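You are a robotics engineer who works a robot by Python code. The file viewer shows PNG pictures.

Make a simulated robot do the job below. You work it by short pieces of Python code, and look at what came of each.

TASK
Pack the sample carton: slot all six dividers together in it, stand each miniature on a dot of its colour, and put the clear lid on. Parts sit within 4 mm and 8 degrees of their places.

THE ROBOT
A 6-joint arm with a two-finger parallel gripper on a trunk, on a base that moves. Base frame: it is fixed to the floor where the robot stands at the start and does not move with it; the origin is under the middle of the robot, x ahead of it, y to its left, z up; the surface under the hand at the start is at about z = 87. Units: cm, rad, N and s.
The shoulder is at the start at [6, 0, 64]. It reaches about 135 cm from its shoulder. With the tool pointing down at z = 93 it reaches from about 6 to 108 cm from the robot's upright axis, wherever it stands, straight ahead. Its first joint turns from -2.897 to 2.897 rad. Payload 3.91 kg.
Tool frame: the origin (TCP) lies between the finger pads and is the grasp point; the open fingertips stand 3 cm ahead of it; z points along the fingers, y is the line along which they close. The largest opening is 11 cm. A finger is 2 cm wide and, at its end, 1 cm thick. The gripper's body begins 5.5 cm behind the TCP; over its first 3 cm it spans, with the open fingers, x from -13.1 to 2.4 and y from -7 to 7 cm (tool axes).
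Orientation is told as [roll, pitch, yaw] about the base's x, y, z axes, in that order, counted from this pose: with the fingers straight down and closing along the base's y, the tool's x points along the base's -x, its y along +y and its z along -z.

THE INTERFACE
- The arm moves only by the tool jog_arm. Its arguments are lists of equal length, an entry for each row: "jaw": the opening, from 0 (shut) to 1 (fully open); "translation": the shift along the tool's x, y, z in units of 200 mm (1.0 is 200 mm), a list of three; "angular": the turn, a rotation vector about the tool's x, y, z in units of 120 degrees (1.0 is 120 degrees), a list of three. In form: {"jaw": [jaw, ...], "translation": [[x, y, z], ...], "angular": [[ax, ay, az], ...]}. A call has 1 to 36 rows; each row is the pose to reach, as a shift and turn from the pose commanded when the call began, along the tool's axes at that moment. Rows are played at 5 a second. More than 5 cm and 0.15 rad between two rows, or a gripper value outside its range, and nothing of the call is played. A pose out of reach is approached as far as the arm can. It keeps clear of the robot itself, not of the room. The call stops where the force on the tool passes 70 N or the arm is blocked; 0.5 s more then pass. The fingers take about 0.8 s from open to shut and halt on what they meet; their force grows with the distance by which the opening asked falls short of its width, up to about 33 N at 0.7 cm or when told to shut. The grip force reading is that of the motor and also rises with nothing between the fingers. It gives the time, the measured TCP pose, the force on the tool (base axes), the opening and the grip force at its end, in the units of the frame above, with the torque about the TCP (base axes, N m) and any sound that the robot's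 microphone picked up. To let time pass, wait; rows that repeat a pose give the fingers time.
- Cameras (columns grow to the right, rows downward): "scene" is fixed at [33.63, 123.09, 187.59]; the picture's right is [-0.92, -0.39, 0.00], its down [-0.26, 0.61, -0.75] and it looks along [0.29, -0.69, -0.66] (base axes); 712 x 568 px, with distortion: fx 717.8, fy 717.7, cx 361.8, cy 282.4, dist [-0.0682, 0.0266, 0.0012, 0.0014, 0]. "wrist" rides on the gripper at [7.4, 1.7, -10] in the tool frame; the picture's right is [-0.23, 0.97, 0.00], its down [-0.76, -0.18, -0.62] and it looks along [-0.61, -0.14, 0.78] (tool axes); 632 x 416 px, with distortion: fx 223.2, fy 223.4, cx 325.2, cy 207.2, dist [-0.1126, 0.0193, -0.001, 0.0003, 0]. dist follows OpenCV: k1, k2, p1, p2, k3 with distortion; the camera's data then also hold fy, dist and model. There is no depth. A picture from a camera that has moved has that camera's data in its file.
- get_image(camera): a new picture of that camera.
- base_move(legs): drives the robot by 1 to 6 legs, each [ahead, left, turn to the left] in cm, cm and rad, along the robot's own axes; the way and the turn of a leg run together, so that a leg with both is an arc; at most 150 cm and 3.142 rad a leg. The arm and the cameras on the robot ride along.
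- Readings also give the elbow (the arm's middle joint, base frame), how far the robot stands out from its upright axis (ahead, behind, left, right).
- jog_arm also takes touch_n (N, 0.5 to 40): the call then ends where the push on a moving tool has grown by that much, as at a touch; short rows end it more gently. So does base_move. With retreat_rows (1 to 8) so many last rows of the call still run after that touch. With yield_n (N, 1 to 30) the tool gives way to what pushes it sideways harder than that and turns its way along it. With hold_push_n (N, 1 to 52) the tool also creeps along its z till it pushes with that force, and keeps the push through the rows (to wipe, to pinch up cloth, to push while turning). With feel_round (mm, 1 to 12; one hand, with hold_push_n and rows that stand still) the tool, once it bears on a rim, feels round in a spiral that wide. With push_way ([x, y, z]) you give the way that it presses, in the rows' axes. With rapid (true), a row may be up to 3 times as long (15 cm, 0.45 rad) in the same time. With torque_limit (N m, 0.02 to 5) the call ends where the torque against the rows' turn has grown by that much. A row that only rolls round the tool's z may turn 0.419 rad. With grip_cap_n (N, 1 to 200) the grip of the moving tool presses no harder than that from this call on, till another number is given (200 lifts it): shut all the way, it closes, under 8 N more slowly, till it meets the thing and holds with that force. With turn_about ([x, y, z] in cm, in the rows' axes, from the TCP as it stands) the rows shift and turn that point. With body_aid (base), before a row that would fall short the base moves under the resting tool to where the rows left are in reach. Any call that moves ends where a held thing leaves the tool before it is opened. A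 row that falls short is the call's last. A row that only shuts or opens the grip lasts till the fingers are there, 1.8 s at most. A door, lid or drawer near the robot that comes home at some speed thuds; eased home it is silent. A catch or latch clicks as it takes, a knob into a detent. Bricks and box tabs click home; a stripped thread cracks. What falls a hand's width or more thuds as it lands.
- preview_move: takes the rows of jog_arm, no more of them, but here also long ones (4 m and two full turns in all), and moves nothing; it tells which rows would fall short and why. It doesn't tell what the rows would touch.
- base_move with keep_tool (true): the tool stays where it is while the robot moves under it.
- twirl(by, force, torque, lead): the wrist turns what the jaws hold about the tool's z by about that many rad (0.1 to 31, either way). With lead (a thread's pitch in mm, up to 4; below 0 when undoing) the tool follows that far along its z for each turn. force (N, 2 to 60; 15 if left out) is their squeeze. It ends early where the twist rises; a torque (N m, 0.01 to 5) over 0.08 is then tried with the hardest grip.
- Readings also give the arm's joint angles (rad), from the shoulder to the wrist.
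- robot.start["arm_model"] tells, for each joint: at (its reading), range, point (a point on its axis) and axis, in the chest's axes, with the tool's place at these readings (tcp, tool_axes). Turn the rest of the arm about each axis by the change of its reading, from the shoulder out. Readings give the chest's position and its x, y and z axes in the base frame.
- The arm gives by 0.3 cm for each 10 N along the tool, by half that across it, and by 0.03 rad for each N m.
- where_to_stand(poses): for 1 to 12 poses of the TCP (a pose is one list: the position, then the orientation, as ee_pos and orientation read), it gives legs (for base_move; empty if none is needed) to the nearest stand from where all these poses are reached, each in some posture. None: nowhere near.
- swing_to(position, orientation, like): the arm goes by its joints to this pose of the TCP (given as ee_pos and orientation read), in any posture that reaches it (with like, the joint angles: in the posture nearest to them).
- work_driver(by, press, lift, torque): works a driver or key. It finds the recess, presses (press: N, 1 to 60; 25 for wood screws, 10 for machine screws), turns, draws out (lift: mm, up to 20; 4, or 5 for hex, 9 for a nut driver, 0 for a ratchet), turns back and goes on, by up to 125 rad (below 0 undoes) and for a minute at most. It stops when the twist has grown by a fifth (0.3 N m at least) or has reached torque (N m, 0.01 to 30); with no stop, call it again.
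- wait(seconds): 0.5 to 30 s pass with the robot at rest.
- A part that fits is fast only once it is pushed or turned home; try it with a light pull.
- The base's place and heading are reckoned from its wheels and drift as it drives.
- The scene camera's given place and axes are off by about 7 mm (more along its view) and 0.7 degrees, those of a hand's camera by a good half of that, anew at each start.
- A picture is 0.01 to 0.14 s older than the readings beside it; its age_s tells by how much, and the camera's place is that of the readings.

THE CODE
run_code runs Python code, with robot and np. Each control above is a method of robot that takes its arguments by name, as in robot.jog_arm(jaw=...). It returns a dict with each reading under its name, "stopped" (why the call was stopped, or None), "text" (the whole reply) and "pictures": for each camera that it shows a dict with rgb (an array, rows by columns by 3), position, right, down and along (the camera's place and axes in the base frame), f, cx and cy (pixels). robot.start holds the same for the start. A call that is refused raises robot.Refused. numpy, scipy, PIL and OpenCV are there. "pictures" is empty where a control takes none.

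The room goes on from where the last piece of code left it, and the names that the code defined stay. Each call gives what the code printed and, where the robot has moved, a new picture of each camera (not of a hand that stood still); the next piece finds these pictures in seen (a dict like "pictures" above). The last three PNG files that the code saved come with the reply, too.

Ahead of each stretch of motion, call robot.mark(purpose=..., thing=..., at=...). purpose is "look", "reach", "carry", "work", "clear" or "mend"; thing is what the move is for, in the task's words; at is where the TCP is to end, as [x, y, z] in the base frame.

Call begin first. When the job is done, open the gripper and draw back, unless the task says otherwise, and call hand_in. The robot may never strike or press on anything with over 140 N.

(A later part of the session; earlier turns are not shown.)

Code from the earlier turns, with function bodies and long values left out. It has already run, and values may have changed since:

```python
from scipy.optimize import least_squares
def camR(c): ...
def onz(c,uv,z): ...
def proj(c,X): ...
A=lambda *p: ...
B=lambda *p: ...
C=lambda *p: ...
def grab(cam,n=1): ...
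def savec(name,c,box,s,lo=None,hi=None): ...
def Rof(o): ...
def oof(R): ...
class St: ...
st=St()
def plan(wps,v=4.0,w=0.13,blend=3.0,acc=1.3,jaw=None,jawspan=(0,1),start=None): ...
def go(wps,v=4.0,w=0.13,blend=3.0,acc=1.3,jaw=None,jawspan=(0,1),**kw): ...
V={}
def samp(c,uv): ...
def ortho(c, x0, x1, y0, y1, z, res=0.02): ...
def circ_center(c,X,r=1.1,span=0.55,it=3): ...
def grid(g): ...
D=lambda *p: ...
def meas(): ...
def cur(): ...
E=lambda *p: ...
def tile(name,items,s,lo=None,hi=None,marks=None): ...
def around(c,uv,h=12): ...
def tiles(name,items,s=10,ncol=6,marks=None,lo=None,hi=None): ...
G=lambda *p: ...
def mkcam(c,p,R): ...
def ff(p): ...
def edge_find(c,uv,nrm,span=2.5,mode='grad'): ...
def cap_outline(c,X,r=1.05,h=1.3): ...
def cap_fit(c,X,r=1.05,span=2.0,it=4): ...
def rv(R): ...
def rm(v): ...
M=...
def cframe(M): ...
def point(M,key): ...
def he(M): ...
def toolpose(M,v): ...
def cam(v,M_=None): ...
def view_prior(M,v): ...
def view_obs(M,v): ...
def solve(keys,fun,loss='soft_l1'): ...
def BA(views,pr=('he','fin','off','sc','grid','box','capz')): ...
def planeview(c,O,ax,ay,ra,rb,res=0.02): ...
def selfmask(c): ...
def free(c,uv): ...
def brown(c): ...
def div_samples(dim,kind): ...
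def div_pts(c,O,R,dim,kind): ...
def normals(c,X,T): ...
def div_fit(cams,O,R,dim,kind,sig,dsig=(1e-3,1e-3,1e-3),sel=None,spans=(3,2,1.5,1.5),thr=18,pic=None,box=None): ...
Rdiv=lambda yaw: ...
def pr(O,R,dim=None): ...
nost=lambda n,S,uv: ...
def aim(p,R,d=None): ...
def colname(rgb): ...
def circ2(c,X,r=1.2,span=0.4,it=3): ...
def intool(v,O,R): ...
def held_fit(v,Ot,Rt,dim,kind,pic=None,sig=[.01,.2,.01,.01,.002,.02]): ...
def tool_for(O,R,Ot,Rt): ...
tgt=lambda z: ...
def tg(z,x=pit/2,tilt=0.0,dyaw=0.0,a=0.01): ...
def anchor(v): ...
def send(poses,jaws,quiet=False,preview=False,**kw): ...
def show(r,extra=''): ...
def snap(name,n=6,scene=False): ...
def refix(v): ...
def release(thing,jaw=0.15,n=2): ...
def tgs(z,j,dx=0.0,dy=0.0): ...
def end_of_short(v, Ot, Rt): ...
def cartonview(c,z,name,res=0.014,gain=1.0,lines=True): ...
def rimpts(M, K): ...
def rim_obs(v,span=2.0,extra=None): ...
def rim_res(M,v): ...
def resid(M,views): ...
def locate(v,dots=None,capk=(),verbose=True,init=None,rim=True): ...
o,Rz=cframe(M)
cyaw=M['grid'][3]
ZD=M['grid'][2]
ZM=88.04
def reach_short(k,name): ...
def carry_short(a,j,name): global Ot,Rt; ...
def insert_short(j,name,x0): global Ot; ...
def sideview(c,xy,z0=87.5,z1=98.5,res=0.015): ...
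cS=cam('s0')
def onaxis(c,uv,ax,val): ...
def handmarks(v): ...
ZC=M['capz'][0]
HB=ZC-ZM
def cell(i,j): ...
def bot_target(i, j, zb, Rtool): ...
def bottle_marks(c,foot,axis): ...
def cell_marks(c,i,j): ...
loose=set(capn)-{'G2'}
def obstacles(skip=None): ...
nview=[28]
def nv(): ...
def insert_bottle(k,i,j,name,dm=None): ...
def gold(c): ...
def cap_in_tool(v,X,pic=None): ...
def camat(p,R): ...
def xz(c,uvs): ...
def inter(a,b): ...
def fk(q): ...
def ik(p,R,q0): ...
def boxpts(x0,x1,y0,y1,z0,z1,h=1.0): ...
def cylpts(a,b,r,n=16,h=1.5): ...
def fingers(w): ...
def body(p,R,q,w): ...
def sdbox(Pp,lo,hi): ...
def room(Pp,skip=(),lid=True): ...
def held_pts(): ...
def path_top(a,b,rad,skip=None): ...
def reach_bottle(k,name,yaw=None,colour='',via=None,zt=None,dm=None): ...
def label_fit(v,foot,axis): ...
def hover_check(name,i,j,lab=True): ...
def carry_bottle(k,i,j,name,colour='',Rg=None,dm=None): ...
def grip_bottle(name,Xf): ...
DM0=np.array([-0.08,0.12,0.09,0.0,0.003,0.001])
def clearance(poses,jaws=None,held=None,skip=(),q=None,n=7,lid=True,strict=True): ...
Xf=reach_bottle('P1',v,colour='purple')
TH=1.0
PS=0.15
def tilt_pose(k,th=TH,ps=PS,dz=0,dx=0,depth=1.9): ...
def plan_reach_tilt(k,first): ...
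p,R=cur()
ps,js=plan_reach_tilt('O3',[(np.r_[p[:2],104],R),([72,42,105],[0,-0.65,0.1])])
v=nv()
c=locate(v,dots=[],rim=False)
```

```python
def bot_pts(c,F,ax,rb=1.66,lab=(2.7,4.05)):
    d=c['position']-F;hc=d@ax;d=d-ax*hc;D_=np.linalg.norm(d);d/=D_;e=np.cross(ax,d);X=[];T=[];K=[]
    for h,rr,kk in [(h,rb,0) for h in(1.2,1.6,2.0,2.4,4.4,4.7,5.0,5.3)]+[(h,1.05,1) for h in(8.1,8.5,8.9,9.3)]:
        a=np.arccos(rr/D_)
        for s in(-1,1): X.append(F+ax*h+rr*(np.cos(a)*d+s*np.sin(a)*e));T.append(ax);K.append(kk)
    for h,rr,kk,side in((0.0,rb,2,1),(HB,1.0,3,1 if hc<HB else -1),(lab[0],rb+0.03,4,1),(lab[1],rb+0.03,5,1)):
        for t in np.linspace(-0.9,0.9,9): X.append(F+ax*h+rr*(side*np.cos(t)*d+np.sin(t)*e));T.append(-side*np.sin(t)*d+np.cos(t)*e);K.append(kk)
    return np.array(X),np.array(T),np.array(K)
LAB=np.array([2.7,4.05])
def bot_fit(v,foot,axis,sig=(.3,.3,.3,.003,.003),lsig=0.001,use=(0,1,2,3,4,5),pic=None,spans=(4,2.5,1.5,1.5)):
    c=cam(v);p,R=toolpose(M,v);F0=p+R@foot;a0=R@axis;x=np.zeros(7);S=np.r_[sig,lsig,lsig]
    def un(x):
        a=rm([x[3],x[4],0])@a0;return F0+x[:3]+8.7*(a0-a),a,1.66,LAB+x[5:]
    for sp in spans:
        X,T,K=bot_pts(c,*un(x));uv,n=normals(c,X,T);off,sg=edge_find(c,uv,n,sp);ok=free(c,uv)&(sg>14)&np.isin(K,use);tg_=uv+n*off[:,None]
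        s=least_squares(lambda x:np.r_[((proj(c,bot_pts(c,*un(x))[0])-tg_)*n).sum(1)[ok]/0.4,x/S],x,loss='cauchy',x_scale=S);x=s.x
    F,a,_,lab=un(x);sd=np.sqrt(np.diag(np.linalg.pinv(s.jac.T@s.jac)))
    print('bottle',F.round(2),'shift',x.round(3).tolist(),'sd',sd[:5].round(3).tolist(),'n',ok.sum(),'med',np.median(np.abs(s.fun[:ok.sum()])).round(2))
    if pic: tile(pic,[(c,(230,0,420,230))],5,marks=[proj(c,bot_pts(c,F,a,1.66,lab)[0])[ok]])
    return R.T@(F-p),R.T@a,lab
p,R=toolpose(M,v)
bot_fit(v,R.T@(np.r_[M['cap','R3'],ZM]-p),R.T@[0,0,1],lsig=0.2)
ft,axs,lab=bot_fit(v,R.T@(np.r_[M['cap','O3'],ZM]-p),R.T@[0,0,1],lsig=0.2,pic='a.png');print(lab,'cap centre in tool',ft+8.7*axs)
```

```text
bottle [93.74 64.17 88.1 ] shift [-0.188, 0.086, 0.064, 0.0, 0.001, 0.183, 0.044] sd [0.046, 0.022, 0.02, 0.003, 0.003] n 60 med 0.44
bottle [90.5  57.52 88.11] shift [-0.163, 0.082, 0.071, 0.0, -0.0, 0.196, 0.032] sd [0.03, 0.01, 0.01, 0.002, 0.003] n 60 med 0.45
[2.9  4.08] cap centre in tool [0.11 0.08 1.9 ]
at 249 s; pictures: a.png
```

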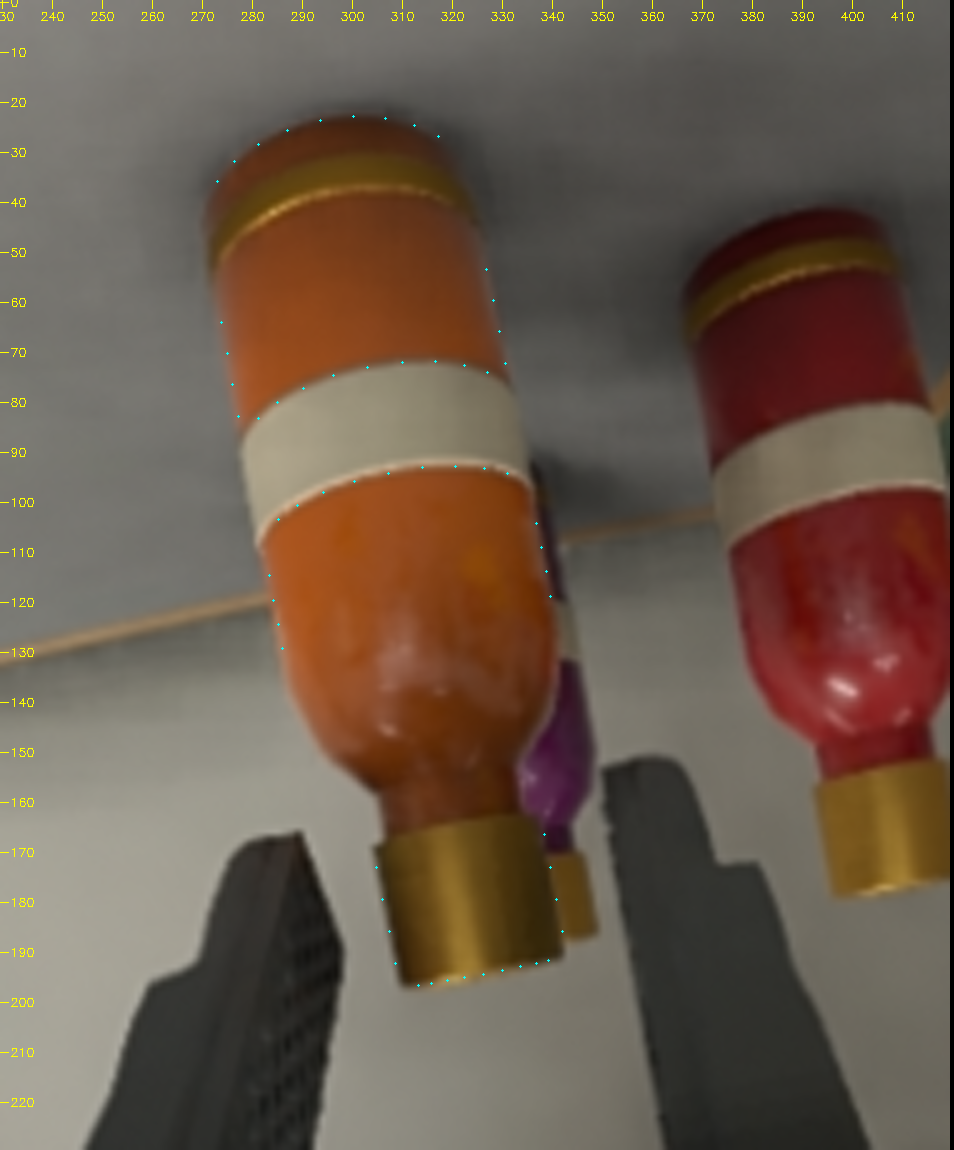

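```python
LAB=lab.copy()
def grip_tilt(v,ft,axs):
    cc=ft+8.7*axs;assert abs(cc[1])<0.6 and abs(cc[0])<0.5 and abs(cc[2]-1.9)<0.5
    pc,Rc=cur();r=send([(pc+Rc@[0,cc[1],0],Rc)]*3,[0.24,0.125,0.125])
    assert 1.7<r['gripper_width']<2.3 and r['grasp_force']>8
    st.axis=axs;st.foot=ft-[0,cc[1],0]
def plan_carry_tilt(k,i,j):
    Rg=Rof([0,-TH,cyaw]);st.Rg=Rg;loose.discard(k);pc,Rc=cur();st.d=DM0.copy();u=np.array([np.cos(PS),np.sin(PS),0])
    x1=pc+[0,0,1.0];x2=pc+u*(80-pc[0])/u[0]+[0,0,1.6]
    top=bot_target(i,j,100.2,Rg);mid=np.r_[68,44,top[0][2]]
    return plan([(x1,Rc),(x2,Rc),(mid,Rg),aim(*top),aim(*bot_target(i,j,95.3,Rg))],v=4.0,w=0.135,blend=[0.7,3,4,1.2])
grip_tilt(v,ft,axs)
ps,js=plan_carry_tilt('O3',0,1);clearance(ps,js,held=held_pts());send(ps,js,preview=True)
robot.mark(purpose='carry',thing='orange miniature',at=bot_target(0,1,ZD,st.Rg)[0].tolist())
r=send(ps,js)
v=nv();c=snap(v,scene=True);c=locate(v,dots=[])
ft,axs,_=bot_fit(v,st.foot,st.axis,sig=(.1,.1,.1,.03,.03))
p,R=toolpose(M,v);print('foot in cell',Rz.T@(p+R@st.foot-cell(0,1)),Rz.T@(p+R@ft-cell(0,1)),(R@axs).round(3).tolist())
def rim_marks(c):
    t=np.linspace(-1,1,25);P_=np.vstack([np.c_[6.4*t,0*t+s] for s in(-10.5,10.5)]+[np.c_[0*t+s,10.5*t] for s in(-6.4,6.4)]);return proj(c,o+np.c_[P_,0*P_[:,0]+M['rim'][2]]@Rz.T)
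tile('a.png',[(c,(130,0,520,230))],4,marks=[np.vstack([bottle_marks(c,p+R@ft,R@axs),cell_marks(c,0,1),rim_marks(c)])])
cs_=mkcam(V[v+'_s'],cS['position'],camR(cS))
tile('b.png',[(cs_,(400,215,480,310)),(cs_,(400,215,480,310))],9,marks=[np.vstack([bottle_marks(cs_,p+R@ft,R@axs),rim_marks(cs_)]),[]])
```

```text
t 250.9 pos [89.11, 57.26, 97.76] ori [0.004, -1.0, 0.145] F [-0.6, 0.6, 0.4] T [-0.02, -0.04, 0.03] w 2.0 gf 29.4 stop  
   mean force [0.15, -0.76, 0.25]
rows 18 ik err 0.0 max dq 0.08 q end [-0.47 -0.33  0.    2.08 -0.75  0.56  0.92] room (3.3, ('copper', 'shelf')) [(('held', 'carton'), (0.4, 17)), (('held', 'O2'), (0.7, 17)), (('held', 'B1'), (0.7, 17)), (('held', 'table'), (0.9, 0)), (('held', 'P3'), (1.4, 13)), (('held', 'G3'), (1.5, 13)), (('held', 'R1'), (1.5, 11))]
every row is in reach
t 255.8 pos [58.94, 18.65, 105.05] ori [0.002, -1.003, 0.026] F [0.6, 0.6, -1.4] T [-0.02, -0.02, 0.02] w 2.0 gf 29.4 stop  
w63 obs [] rms None rim 21 0.12 
  d [-0.0904, 0.0826, 0.0439, 0.0005, 0.0014, 0.0012] sd [0.024, 0.03, 0.017] tool [58.935, 18.66, 105.074] [0.0009, -1.0016, 0.0267]
bottle [60.45 18.72 95.27] shift [-0.05, 0.003, 0.014, -0.001, -0.001, -0.0, 0.0] sd [0.037, 0.028, 0.012, 0.006, 0.005] n 49 med 0.32
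foot in cell [ 0.   -0.03  6.16] [-0.04 -0.03  6.18] [-0.002, -0.002, 1.0]
at 256 s; pictures: scene, wrist, a.png, b.png
```

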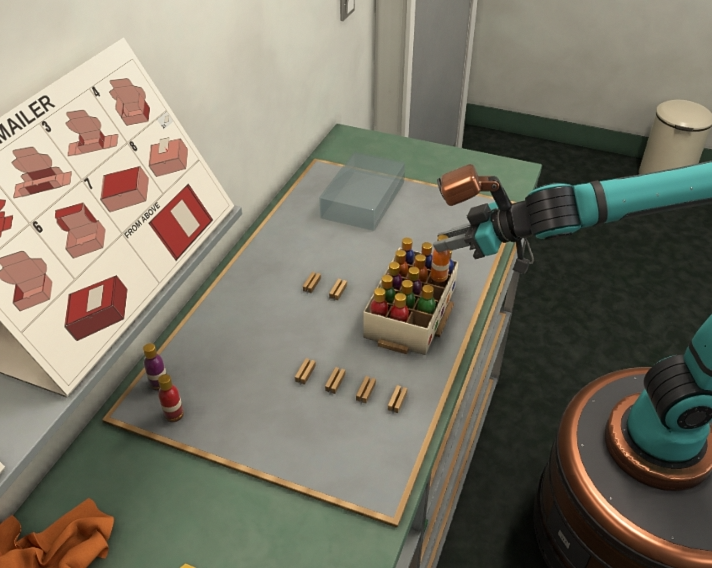

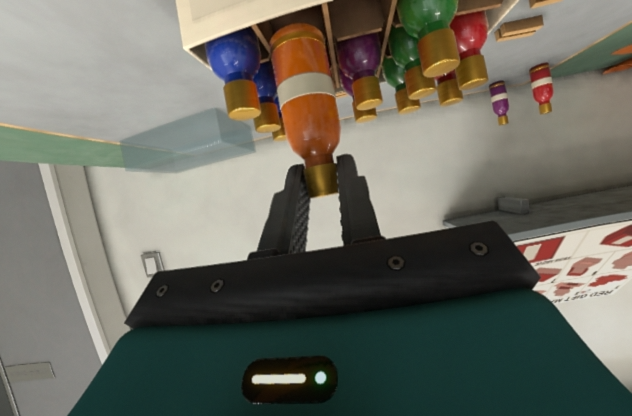

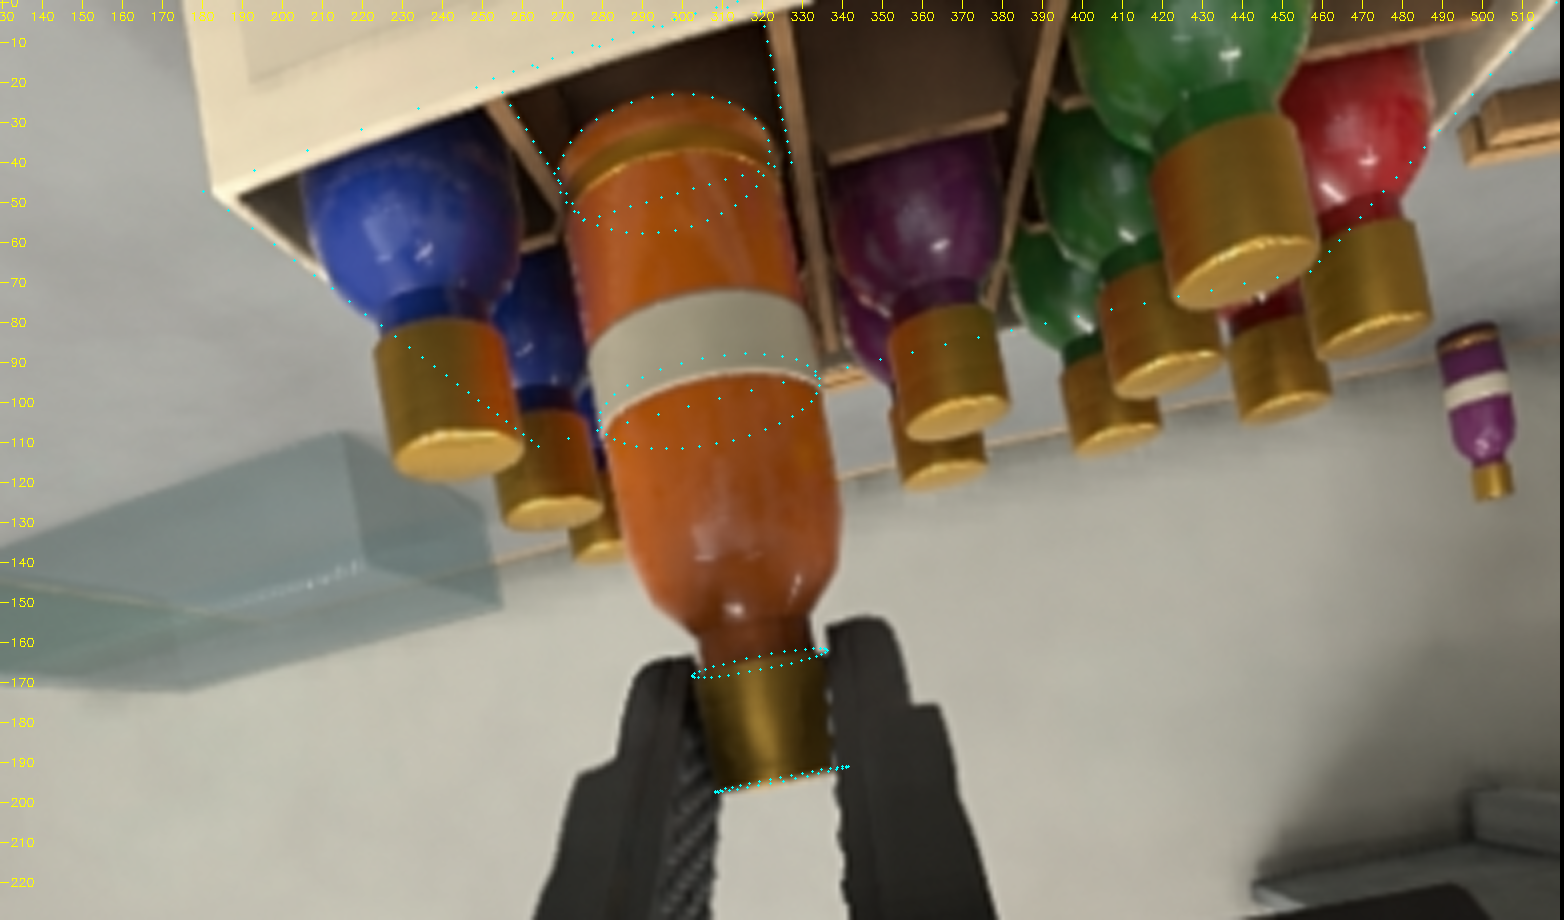

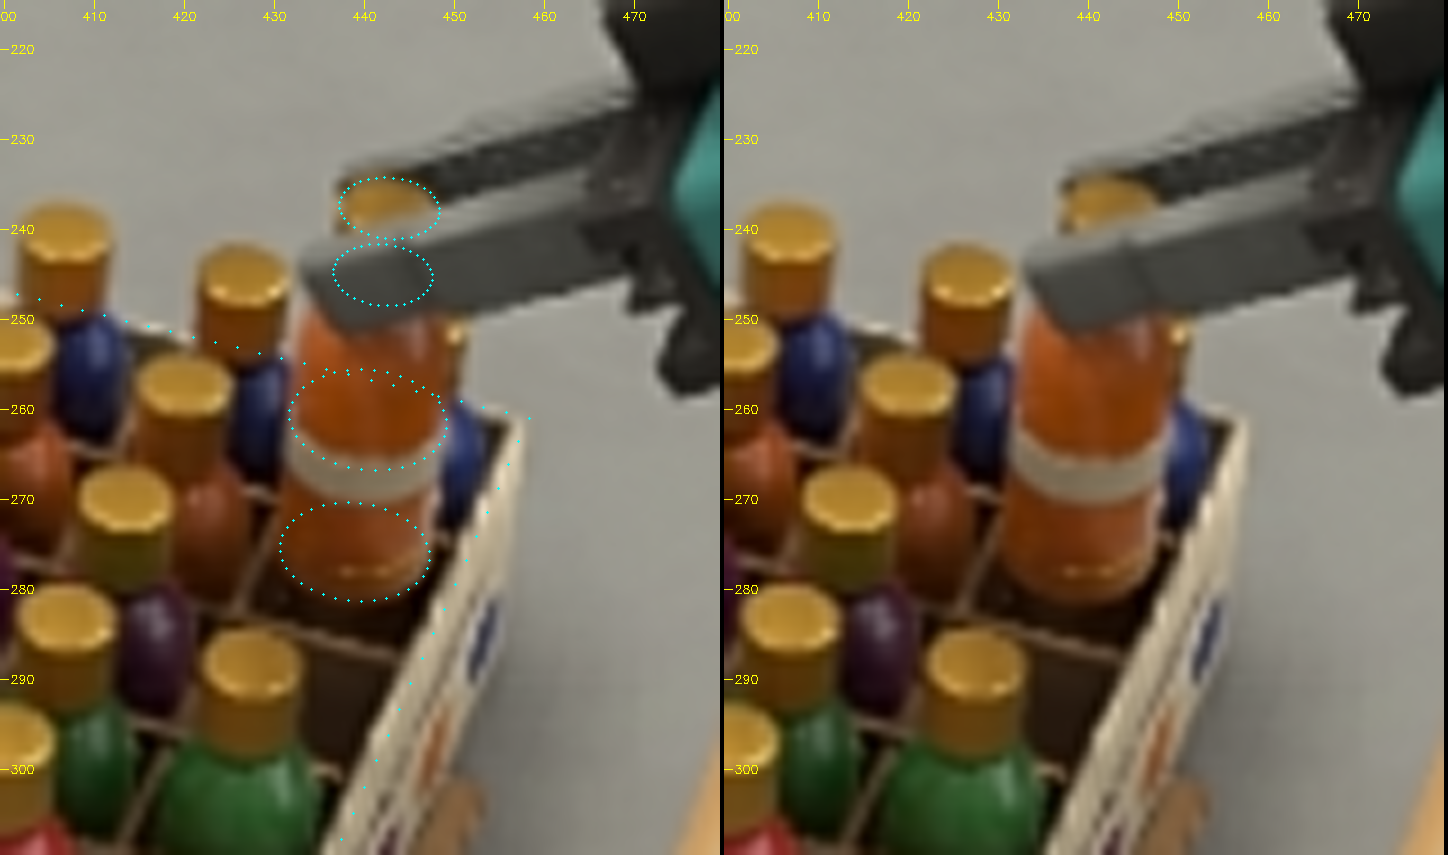

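```python
VB=v;c=cam(VB)
tile('a.png',[(c,(430,170,632,300))],7,30,190)
tile('b.png',[(cam('w62'),(500,200,632,416))],5,10,160)
st.foot=0.5*(st.foot+ft)
insert_bottle('O3',0,1,nv())
vv='w%d'%nview[0]
tile('c.png',[(cam(vv),(430,170,632,330))],6,30,190)
```

```text
t 259.4 pos [58.91, 18.61, 99.02] ori [0.004, -1.003, 0.026] F [0.4, 0.3, 2.1] T [0.04, -0.06, 0.01] w 2.0 gf 28.8 stop stopped in row 16: the force on the tool changed by as much as was asked; the commanded po 
seated: foot in cell [-0.05 -0.07  0.11] d [-0.146, 0.007, 0.091, 0.002, 0.001, 0.003]
at 259 s; pictures: scene, wrist, a.png, b.png, c.png
```

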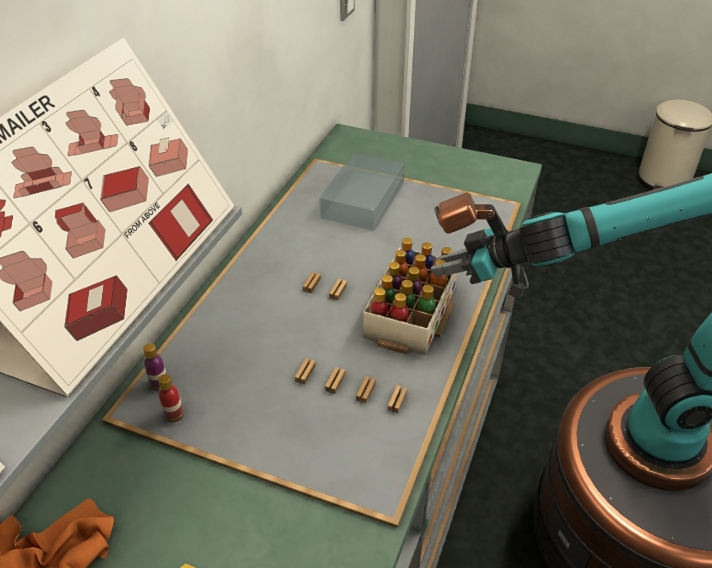

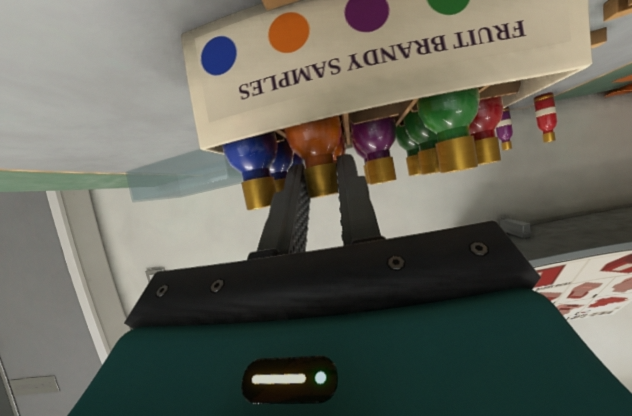

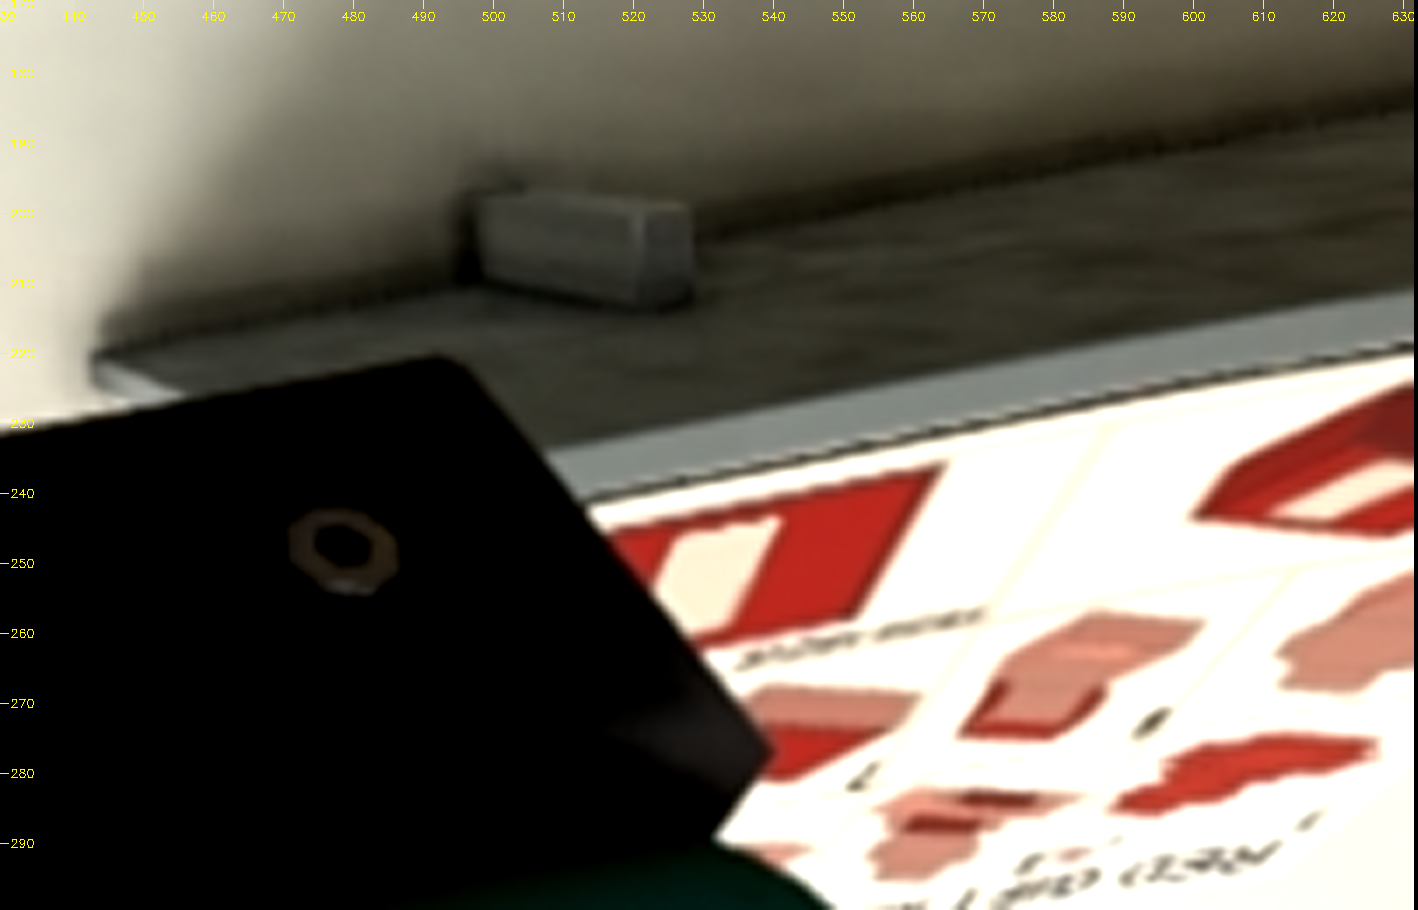

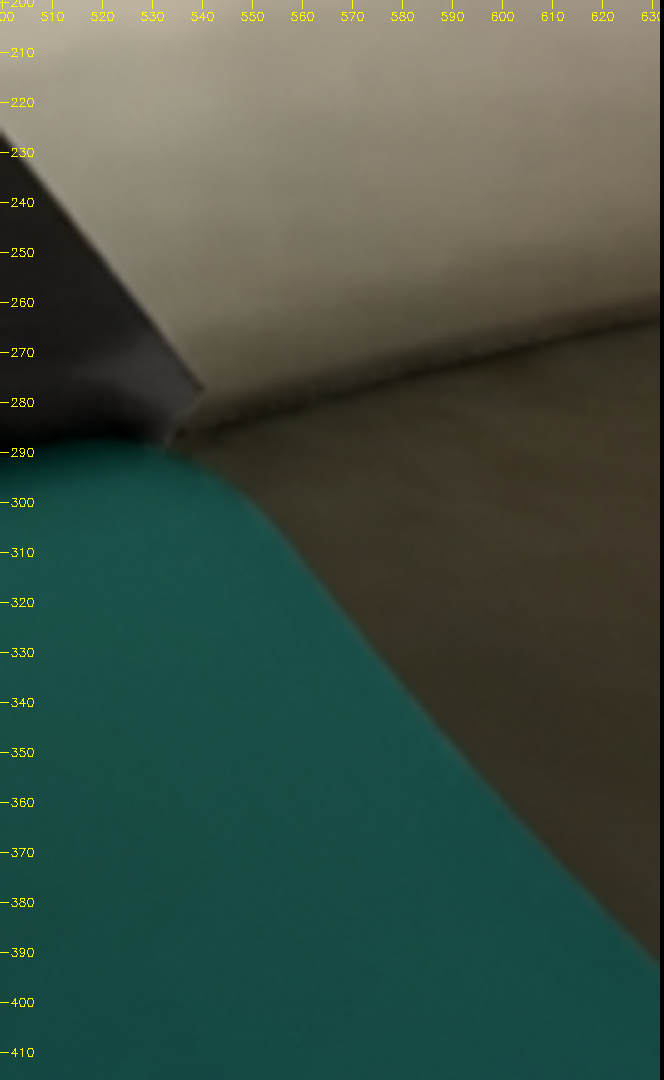

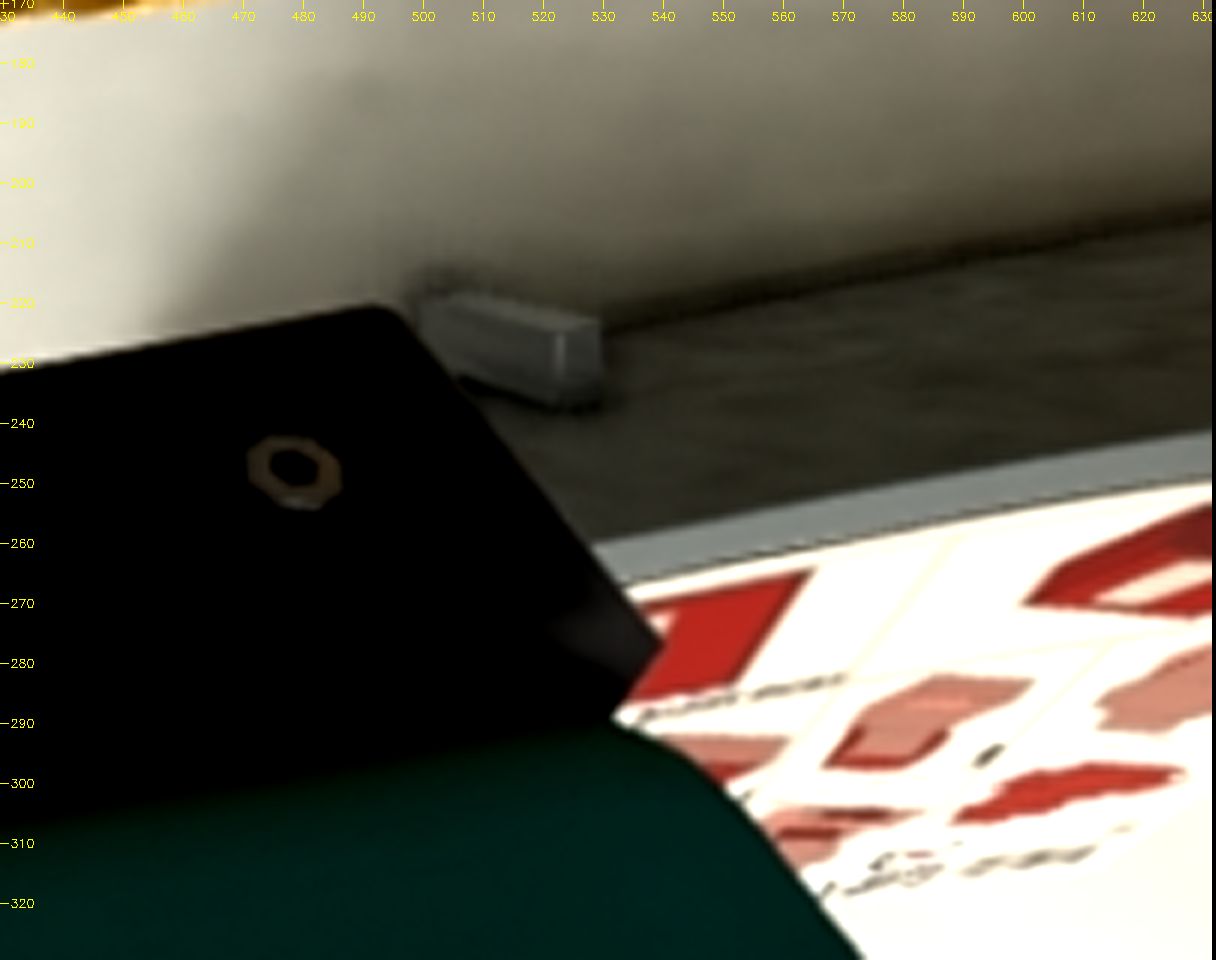

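```python
c=cam(VB)
print('shelf back corner',onz(c,(443,220.5),119.75),'front edge',onz(c,[(508,234),(631,211)],119.75),'back',onz(c,[(530,204),(631,185)],119.75))
tops=onz(c,[(497.5,209.5),(521,213.5),(528.5,212)],119.75);print('bracket top',tops)
print('bracket bottom',onaxis(c,(520.8,199.8),0,tops[1][0]),onaxis(c,(497.5,197),0,tops[0][0]),onaxis(c,(528.5,198.5),0,tops[2][0]))
print(onz(cam('w62'),[(540,286),(631,263)],119.75))
p,R=tilt_pose('P2');b=body(p,R,ik(p,R,[-0.55,0.7,0,0.8,-0.8,0.6,1.0])[0],3.7)
print({k:(v_.min(0).round(1).tolist(),v_.max(0).round(1).tolist()) for k,v_ in b.items() if k in('copper','wrist')})
```

```text
shelf back corner [108.85  44.53 119.75] front edge [[ 88.58  48.93 119.75]
 [ 87.95  73.38 119.75]] back [[108.57  69.98 119.75]
 [108.07  99.58 119.75]]
bracket top [[109.59  60.85 119.75]
 [100.86  61.19 119.75]
 [100.86  63.21 119.75]]
bracket bottom [100.86  61.45 116.36] [109.59  61.23 116.22] [100.86  63.51 116.41]
[[107.38  89.86 119.75]
 [107.04 107.61 119.75]]
{'copper': ([88.1, 55.1, 107.0], [101.8, 63.7, 115.5]), 'wrist': ([75.7, 49.9, 102.6], [88.0, 62.7, 115.5])}
at 259 s; pictures: none, as the robot has not moved
```

```python
_room=room
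def room(Pp,skip=(),lid=True):
    d=_room(Pp,skip,lid);d['shelf']=np.minimum(d['shelf'],sdbox(Pp,[99.3,59.5,116.1],[112,64.3,121]));return d
def reach_tilt(k,colour):
    p,R=cur()
    ps,js=plan_reach_tilt(k,[(p-3.0*R[:,2]+[0,0,2.6],R),([67,40,104],[0,-TH,0.1])])
    clearance(ps,js,skip=(k,));robot.mark(purpose='reach',thing=colour+' miniature',at=tilt_pose(k,TH,PS)[0].tolist())
    r=send(ps,js)
    v=nv();c=snap(v);c=locate(v,dots=[],rim=False,verbose=False);p,R=toolpose(M,v)
    ft,axs,_=bot_fit(v,R.T@(np.r_[M['cap',k],ZM]-p),R.T@[0,0,1],pic='c.png');print('cap centre in tool',ft+8.7*axs)
    return v,ft,axs
def carry_tilt(k,i,j,colour):
    ps,js=plan_carry_tilt(k,i,j);clearance(ps,js,held=held_pts())
    robot.mark(purpose='carry',thing=colour+' miniature',at=bot_target(i,j,ZD,st.Rg)[0].tolist())
    r=send(ps,js)
    v=nv();c=snap(v,scene=True);c=locate(v,dots=[])
    ft,axs,_=bot_fit(v,st.foot,st.axis,sig=(.1,.1,.1,.03,.03))
    p,R=toolpose(M,v);print('foot in cell',Rz.T@(p+R@st.foot-cell(i,j)),Rz.T@(p+R@ft-cell(i,j)),(R@axs).round(3).tolist())
    tile('a.png',[(c,(130,0,520,230))],4,marks=[np.vstack([bottle_marks(c,p+R@ft,R@axs),cell_marks(c,i,j),rim_marks(c)])])
    cs_=mkcam(V[v+'_s'],cS['position'],camR(cS));u=proj(cs_,p+R@ft).astype(int);b=(u[0]-40,u[1]-55,u[0]+40,u[1]+30)
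    tile('b.png',[(cs_,b),(cs_,b)],9,marks=[np.vstack([bottle_marks(cs_,p+R@ft,R@axs),rim_marks(cs_)]),[]])
    st.foot=0.5*(st.foot+ft)
release('orange miniature',0.255)
v,ft,axs=reach_tilt('R3','red');grip_tilt(v,ft,axs);carry_tilt('R3',0,4,'red')
```

```text
t 260.2 pos [59.02, 18.77, 99.06] ori [0.002, -1.0, 0.027] F [-0.3, 0.2, -0.2] T [0.0, 0.03, 0.0] w 2.78 gf 0.1 stop  
   mean force [0.09, 0.41, 0.33]
rows 19 ik err 0.0 max dq 0.09 q end [-0.72  0.6   0.    1.07 -0.78  0.71  0.98] room (3.8, ('copper', 'shelf')) [(('fingers', 'O3'), (0.2, 0)), (('fingers', 'B1'), (0.5, 0)), (('fingers', 'O2'), (2.2, 0)), (('fingers', 'G1'), (2.2, 3)), (('fingers', 'B3'), (2.3, 0)), (('fingers', 'G3'), (2.4, 4)), (('fingers', 'P3'), (2.4, 0))]
t 265.2 pos [92.33, 63.89, 97.88] ori [-0.006, -1.003, 0.152] F [-0.9, -0.5, -0.7] T [0.02, -0.04, 0.03] w 3.79 gf 0.1 stop  
bottle [93.79 64.16 88.07] shift [-0.155, 0.066, 0.034, 0.001, -0.001, -0.0, 0.0] sd [0.03, 0.013, 0.013, 0.003, 0.003] n 60 med 0.69
cap centre in tool [0.19 0.04 1.85]
t 266.4 pos [92.32, 63.93, 97.99] ori [0.0, -1.0, 0.146] F [0.7, 1.1, 0.6] T [-0.06, -0.12, -0.02] w 1.98 gf 29.4 stop  
   mean force [0.21, -0.6, 0.36]
rows 17 ik err 0.0 max dq 0.09 q end [-0.71 -0.21  0.    1.99 -0.94  0.72  1.21] room (3.1, ('copper', 'shelf')) [(('held', 'carton'), (0.4, 16)), (('held', 'R2'), (0.7, 16)), (('held', 'G1'), (0.7, 16)), (('held', 'table'), (0.8, 0)), (('held', 'G3'), (2.2, 15)), (('copper', 'shelf'), (3.1, 1)), (('fingers', 'G1'), (4.1, 16))]
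t 270.9 pos [58.64, 30.86, 105.25] ori [0.002, -1.002, 0.026] F [0.2, 0.4, -1.4] T [0.04, -0.01, 0.02] w 1.98 gf 29.4 stop  
w66 obs [] rms None rim 45 0.2 
  d [-0.0718, 0.136, 0.1899, 0.0009, 0.0014, 0.0018] sd [0.051, 0.016, 0.043] tool [58.72, 30.988, 105.261] [0.0017, -1.0016, 0.0266]
bottle [60.19 31.17 95.32] shift [-0.02, -0.043, -0.086, 0.015, -0.005, -0.0, 0.0] sd [0.055, 0.029, 0.02, 0.006, 0.006] n 48 med 0.67
foot in cell [0.02 0.03 6.31] [0.05 0.12 6.23] [-0.005, -0.021, 1.0]
at 271 s; pictures: scene, wrist, c.png, a.png, b.png
```

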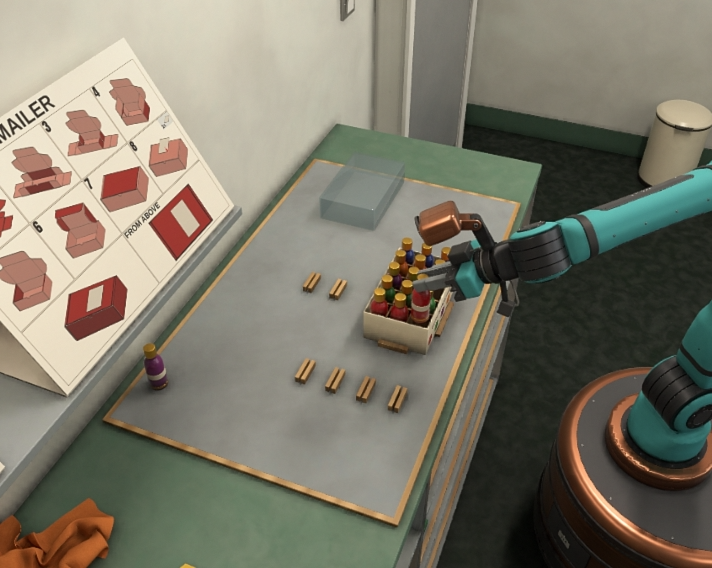

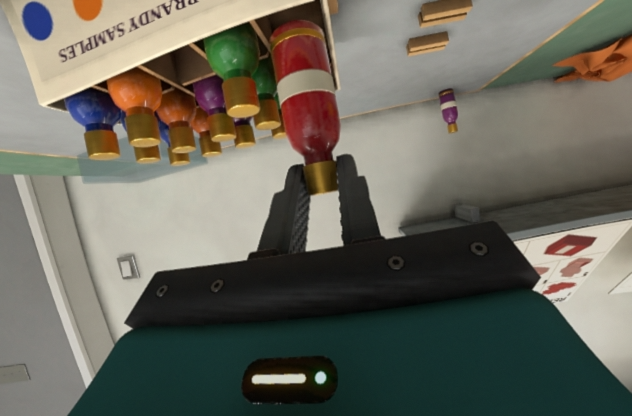

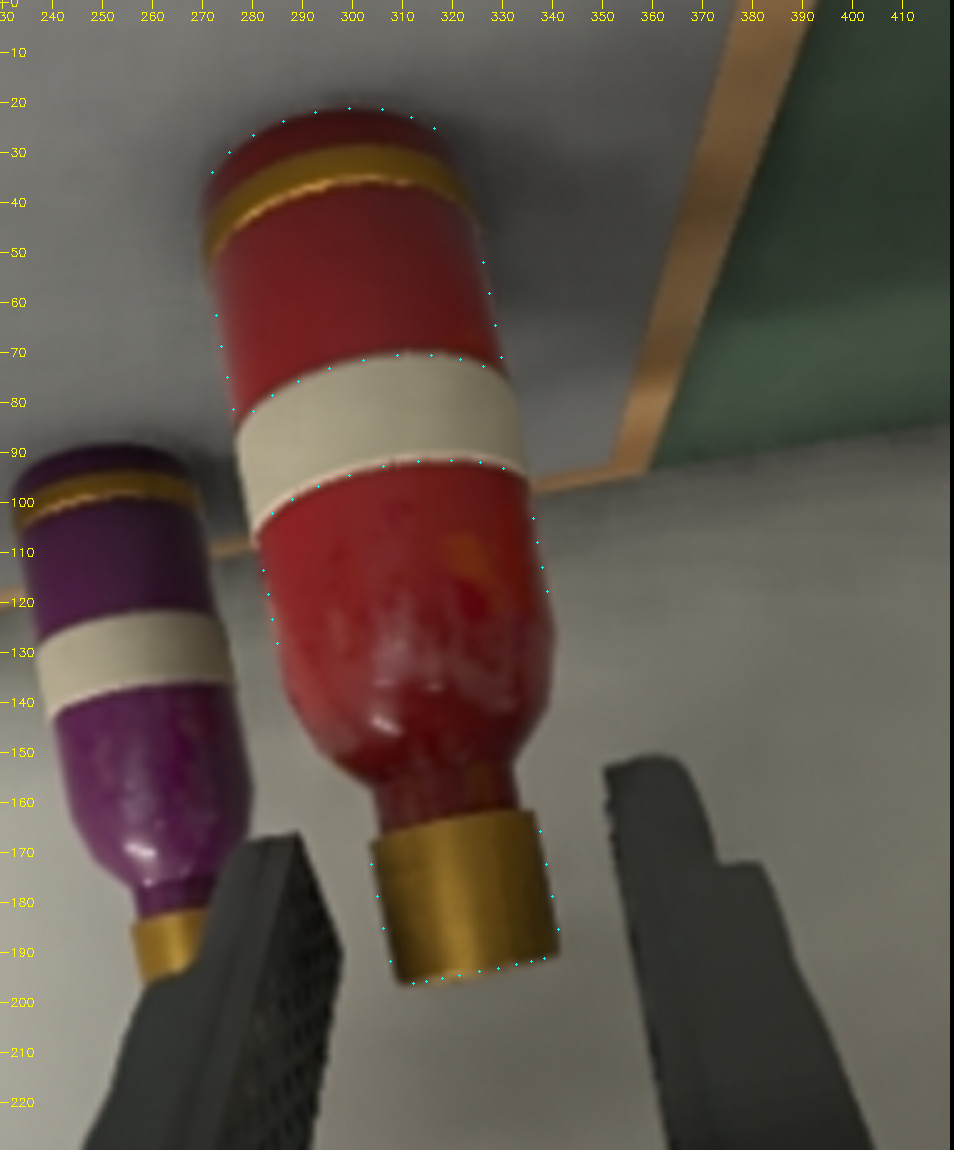

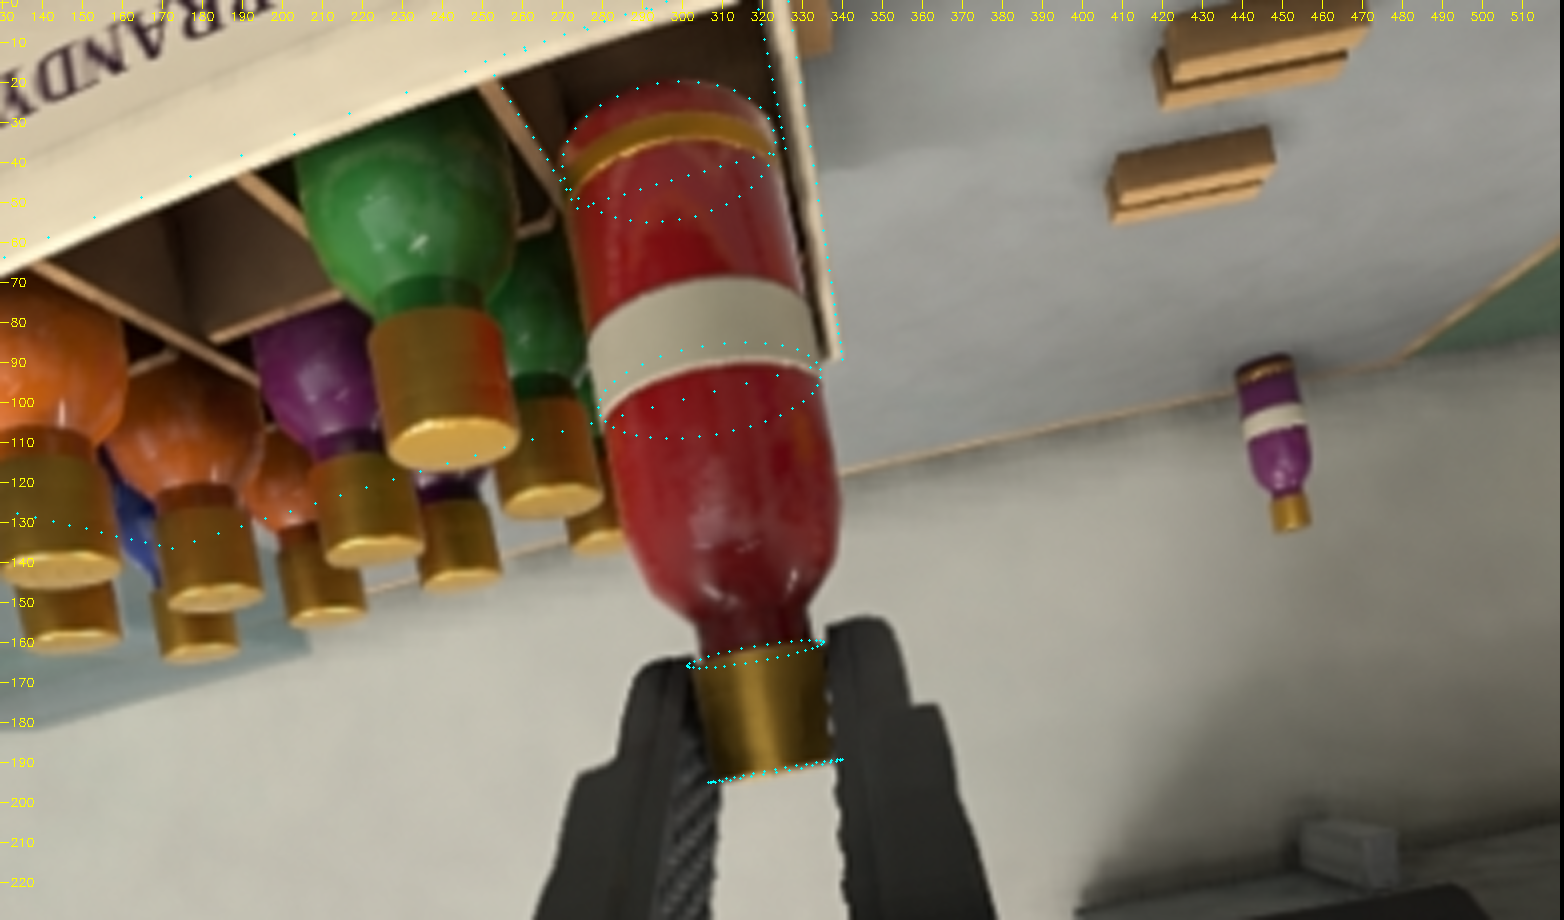

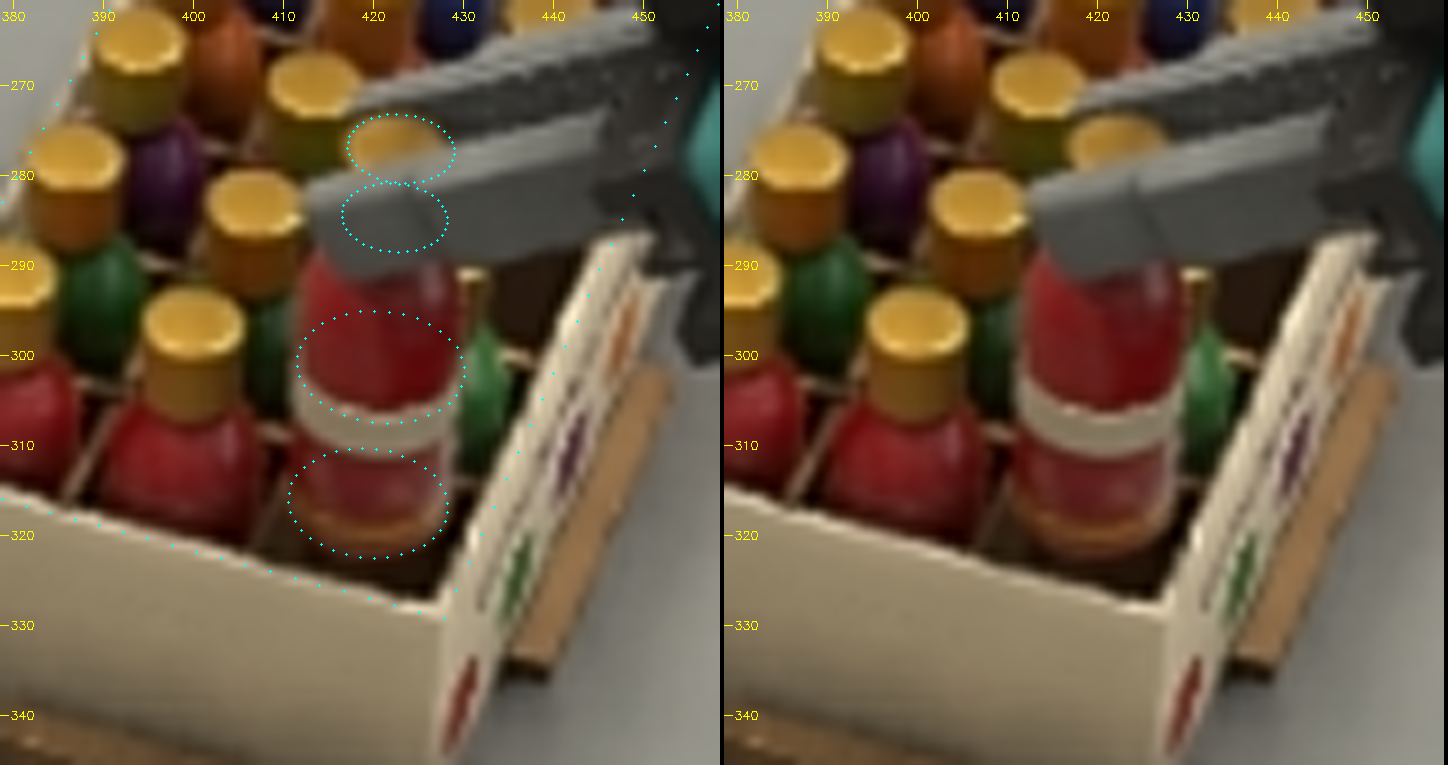

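```python
insert_bottle('R3',0,4,nv())
def tilt_pose(k,th=None,ps=None,dz=0,dx=0,depth=1.9):
    th=TH if th is None else th;ps=PS if ps is None else ps
    R=Rof([0,-th,ps]);cc=np.r_[M['cap',k],ZC-0.68];return cc-depth*R[:,2]+[0,0,dz]+dx*np.array([np.cos(ps),np.sin(ps),0]),R
for TH,PS in((1.0,0.15),(1.1,0.15),(1.1,0.35),(1.15,0.3)):
    p,R=cur()
    ps,js=plan_reach_tilt('P2',[(p-3.0*R[:,2]+[0,0,2.6],R),([67,43,104],[0,-TH,0.1])])
    print(TH,PS);q=clearance(ps,js,skip=('P2',),n=2,strict=False)
    clearance([tilt_pose('P2',dz=1.0),tilt_pose('P2',dz=1.2,dx=-3)],[.2,.2],skip=('P2',),q=q,n=3,strict=False)
    pp,RR=tilt_pose('P2',ps=cyaw);clearance([(pp+np.r_[cell(0,2)[:2]-M['cap','P2'],1.05],RR)],[.255],skip=('P2',),n=5,strict=False)
```

```text
t 274.6 pos [58.48, 30.89, 99.17] ori [0.0, -1.001, 0.028] F [0.0, -1.2, 2.0] T [-0.09, -0.02, -0.02] w 1.98 gf 28.9 stop stopped in row 16: the force on the tool changed by as much as was asked; the commanded po 
seated: foot in cell [-0.12  0.03  0.21] d [-0.213, 0.15, 0.091, 0.001, 0.001, 0.003]
1.0 0.15
rows 17 ik err 0.0 max dq 0.1 q end [-0.64  0.65  0.    1.   -0.69  0.67  0.85] room (2.5, ('copper', 'shelf')) [(('fingers', 'R3'), (-0.6, 0)), (('fingers', 'G1'), (1.1, 0))]
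rows 2 ik err 0.0 max dq 0.1 q end [-0.65  0.59  0.    1.07 -0.71  0.67  0.88] room (1.6, ('copper', 'shelf')) [(('copper', 'shelf'), (1.6, 0)), (('wrist', 'shelf'), (4.1, 0)), (('fingers', 'wall'), (5.2, 0))]
rows 1 ik err 0.0 max dq 0 q end [-0.56 -0.28  0.    2.15 -0.97  0.55  1.2 ] room (31.6, ('copper', 'shelf')) [(('fingers', 'G1'), (0.5, 0)), (('fingers', 'O3'), (0.5, 0)), (('fingers', 'carton'), (1.7, 0)), (('fingers', 'P3'), (1.9, 0)), (('fingers', 'G3'), (2.1, 0))]
1.1 0.15
rows 17 ik err 0.0 max dq 0.09 q end [-0.64  0.63  0.    1.07 -0.88  0.58  1.03] room (3.6, ('copper', 'shelf')) [(('fingers', 'R3'), (-0.6, 0)), (('fingers', 'G1'), (1.1, 0))]
rows 2 ik err 0.0 max dq 0.09 q end [-0.66  0.57  0.    1.14 -0.91  0.59  1.06] room (2.6, ('copper', 'shelf')) [(('copper', 'shelf'), (2.6, 0)), (('fingers', 'wall'), (5.2, 0)), (('camera', 'table'), (6.3, 0))]
rows 1 ik err 0.0 max dq 0 q end [-0.57 -0.28  0.    2.2  -1.22  0.52  1.44] room (32.9, ('copper', 'shelf')) [(('fingers', 'G1'), (0.5, 0)), (('fingers', 'O3'), (0.5, 0)), (('fingers', 'carton'), (1.8, 0)), (('fingers', 'P3'), (2.0, 0)), (('fingers', 'G3'), (2.1, 0))]
1.1 0.35
rows 17 ik err 0.0 max dq 0.1 q end [-0.6   0.6   0.    1.12 -0.61  0.4   0.69] room (3.6, ('copper', 'shelf')) [(('fingers', 'R3'), (-0.6, 0)), (('fingers', 'G1'), (1.1, 0))]
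rows 2 ik err 0.0 max dq 0.09 q end [-0.61  0.54  0.    1.2  -0.64  0.4   0.73] room (2.6, ('copper', 'shelf')) [(('copper', 'shelf'), (2.6, 0)), (('fingers', 'wall'), (4.9, 0)), (('wrist', 'shelf'), (6.1, 0))]
rows 1 ik err 0.0 max dq 0 q end [-0.57 -0.28  0.    2.2  -1.22  0.52  1.44] room (32.9, ('copper', 'shelf')) [(('fingers', 'G1'), (0.5, 0)), (('fingers', 'O3'), (0.5, 0)), (('fingers', 'carton'), (1.8, 0)), (('fingers', 'P3'), (2.0, 0)), (('fingers', 'G3'), (2.1, 0))]
1.15 0.3
rows 17 ik err 0.0 max dq 0.1 q end [-0.61  0.59  0.    1.14 -0.84  0.39  0.93] room (4.1, ('copper', 'shelf')) [(('fingers', 'R3'), (-0.6, 0)), (('fingers', 'G1'), (1.1, 0))]
rows 2 ik err 0.0 max dq 0.09 q end [-0.63  0.54  0.    1.22 -0.87  0.39  0.97] room (3.0, ('copper', 'shelf')) [(('copper', 'shelf'), (3.0, 0)), (('fingers', 'wall'), (5.0, 0)), (('camera', 'table'), (5.5, 0))]
rows 1 ik err 0.0 max dq 0 q end [-0.58 -0.29  0.    2.22 -1.35  0.51  1.57] room (33.5, ('copper', 'shelf')) [(('fingers', 'G1'), (0.6, 0)), (('fingers', 'O3'), (0.6, 0)), (('fingers', 'carton'), (1.8, 0)), (('fingers', 'P3'), (2.0, 0)), (('fingers', 'G3'), (2.1, 0))]
at 275 s; pictures: scene, wrist
```

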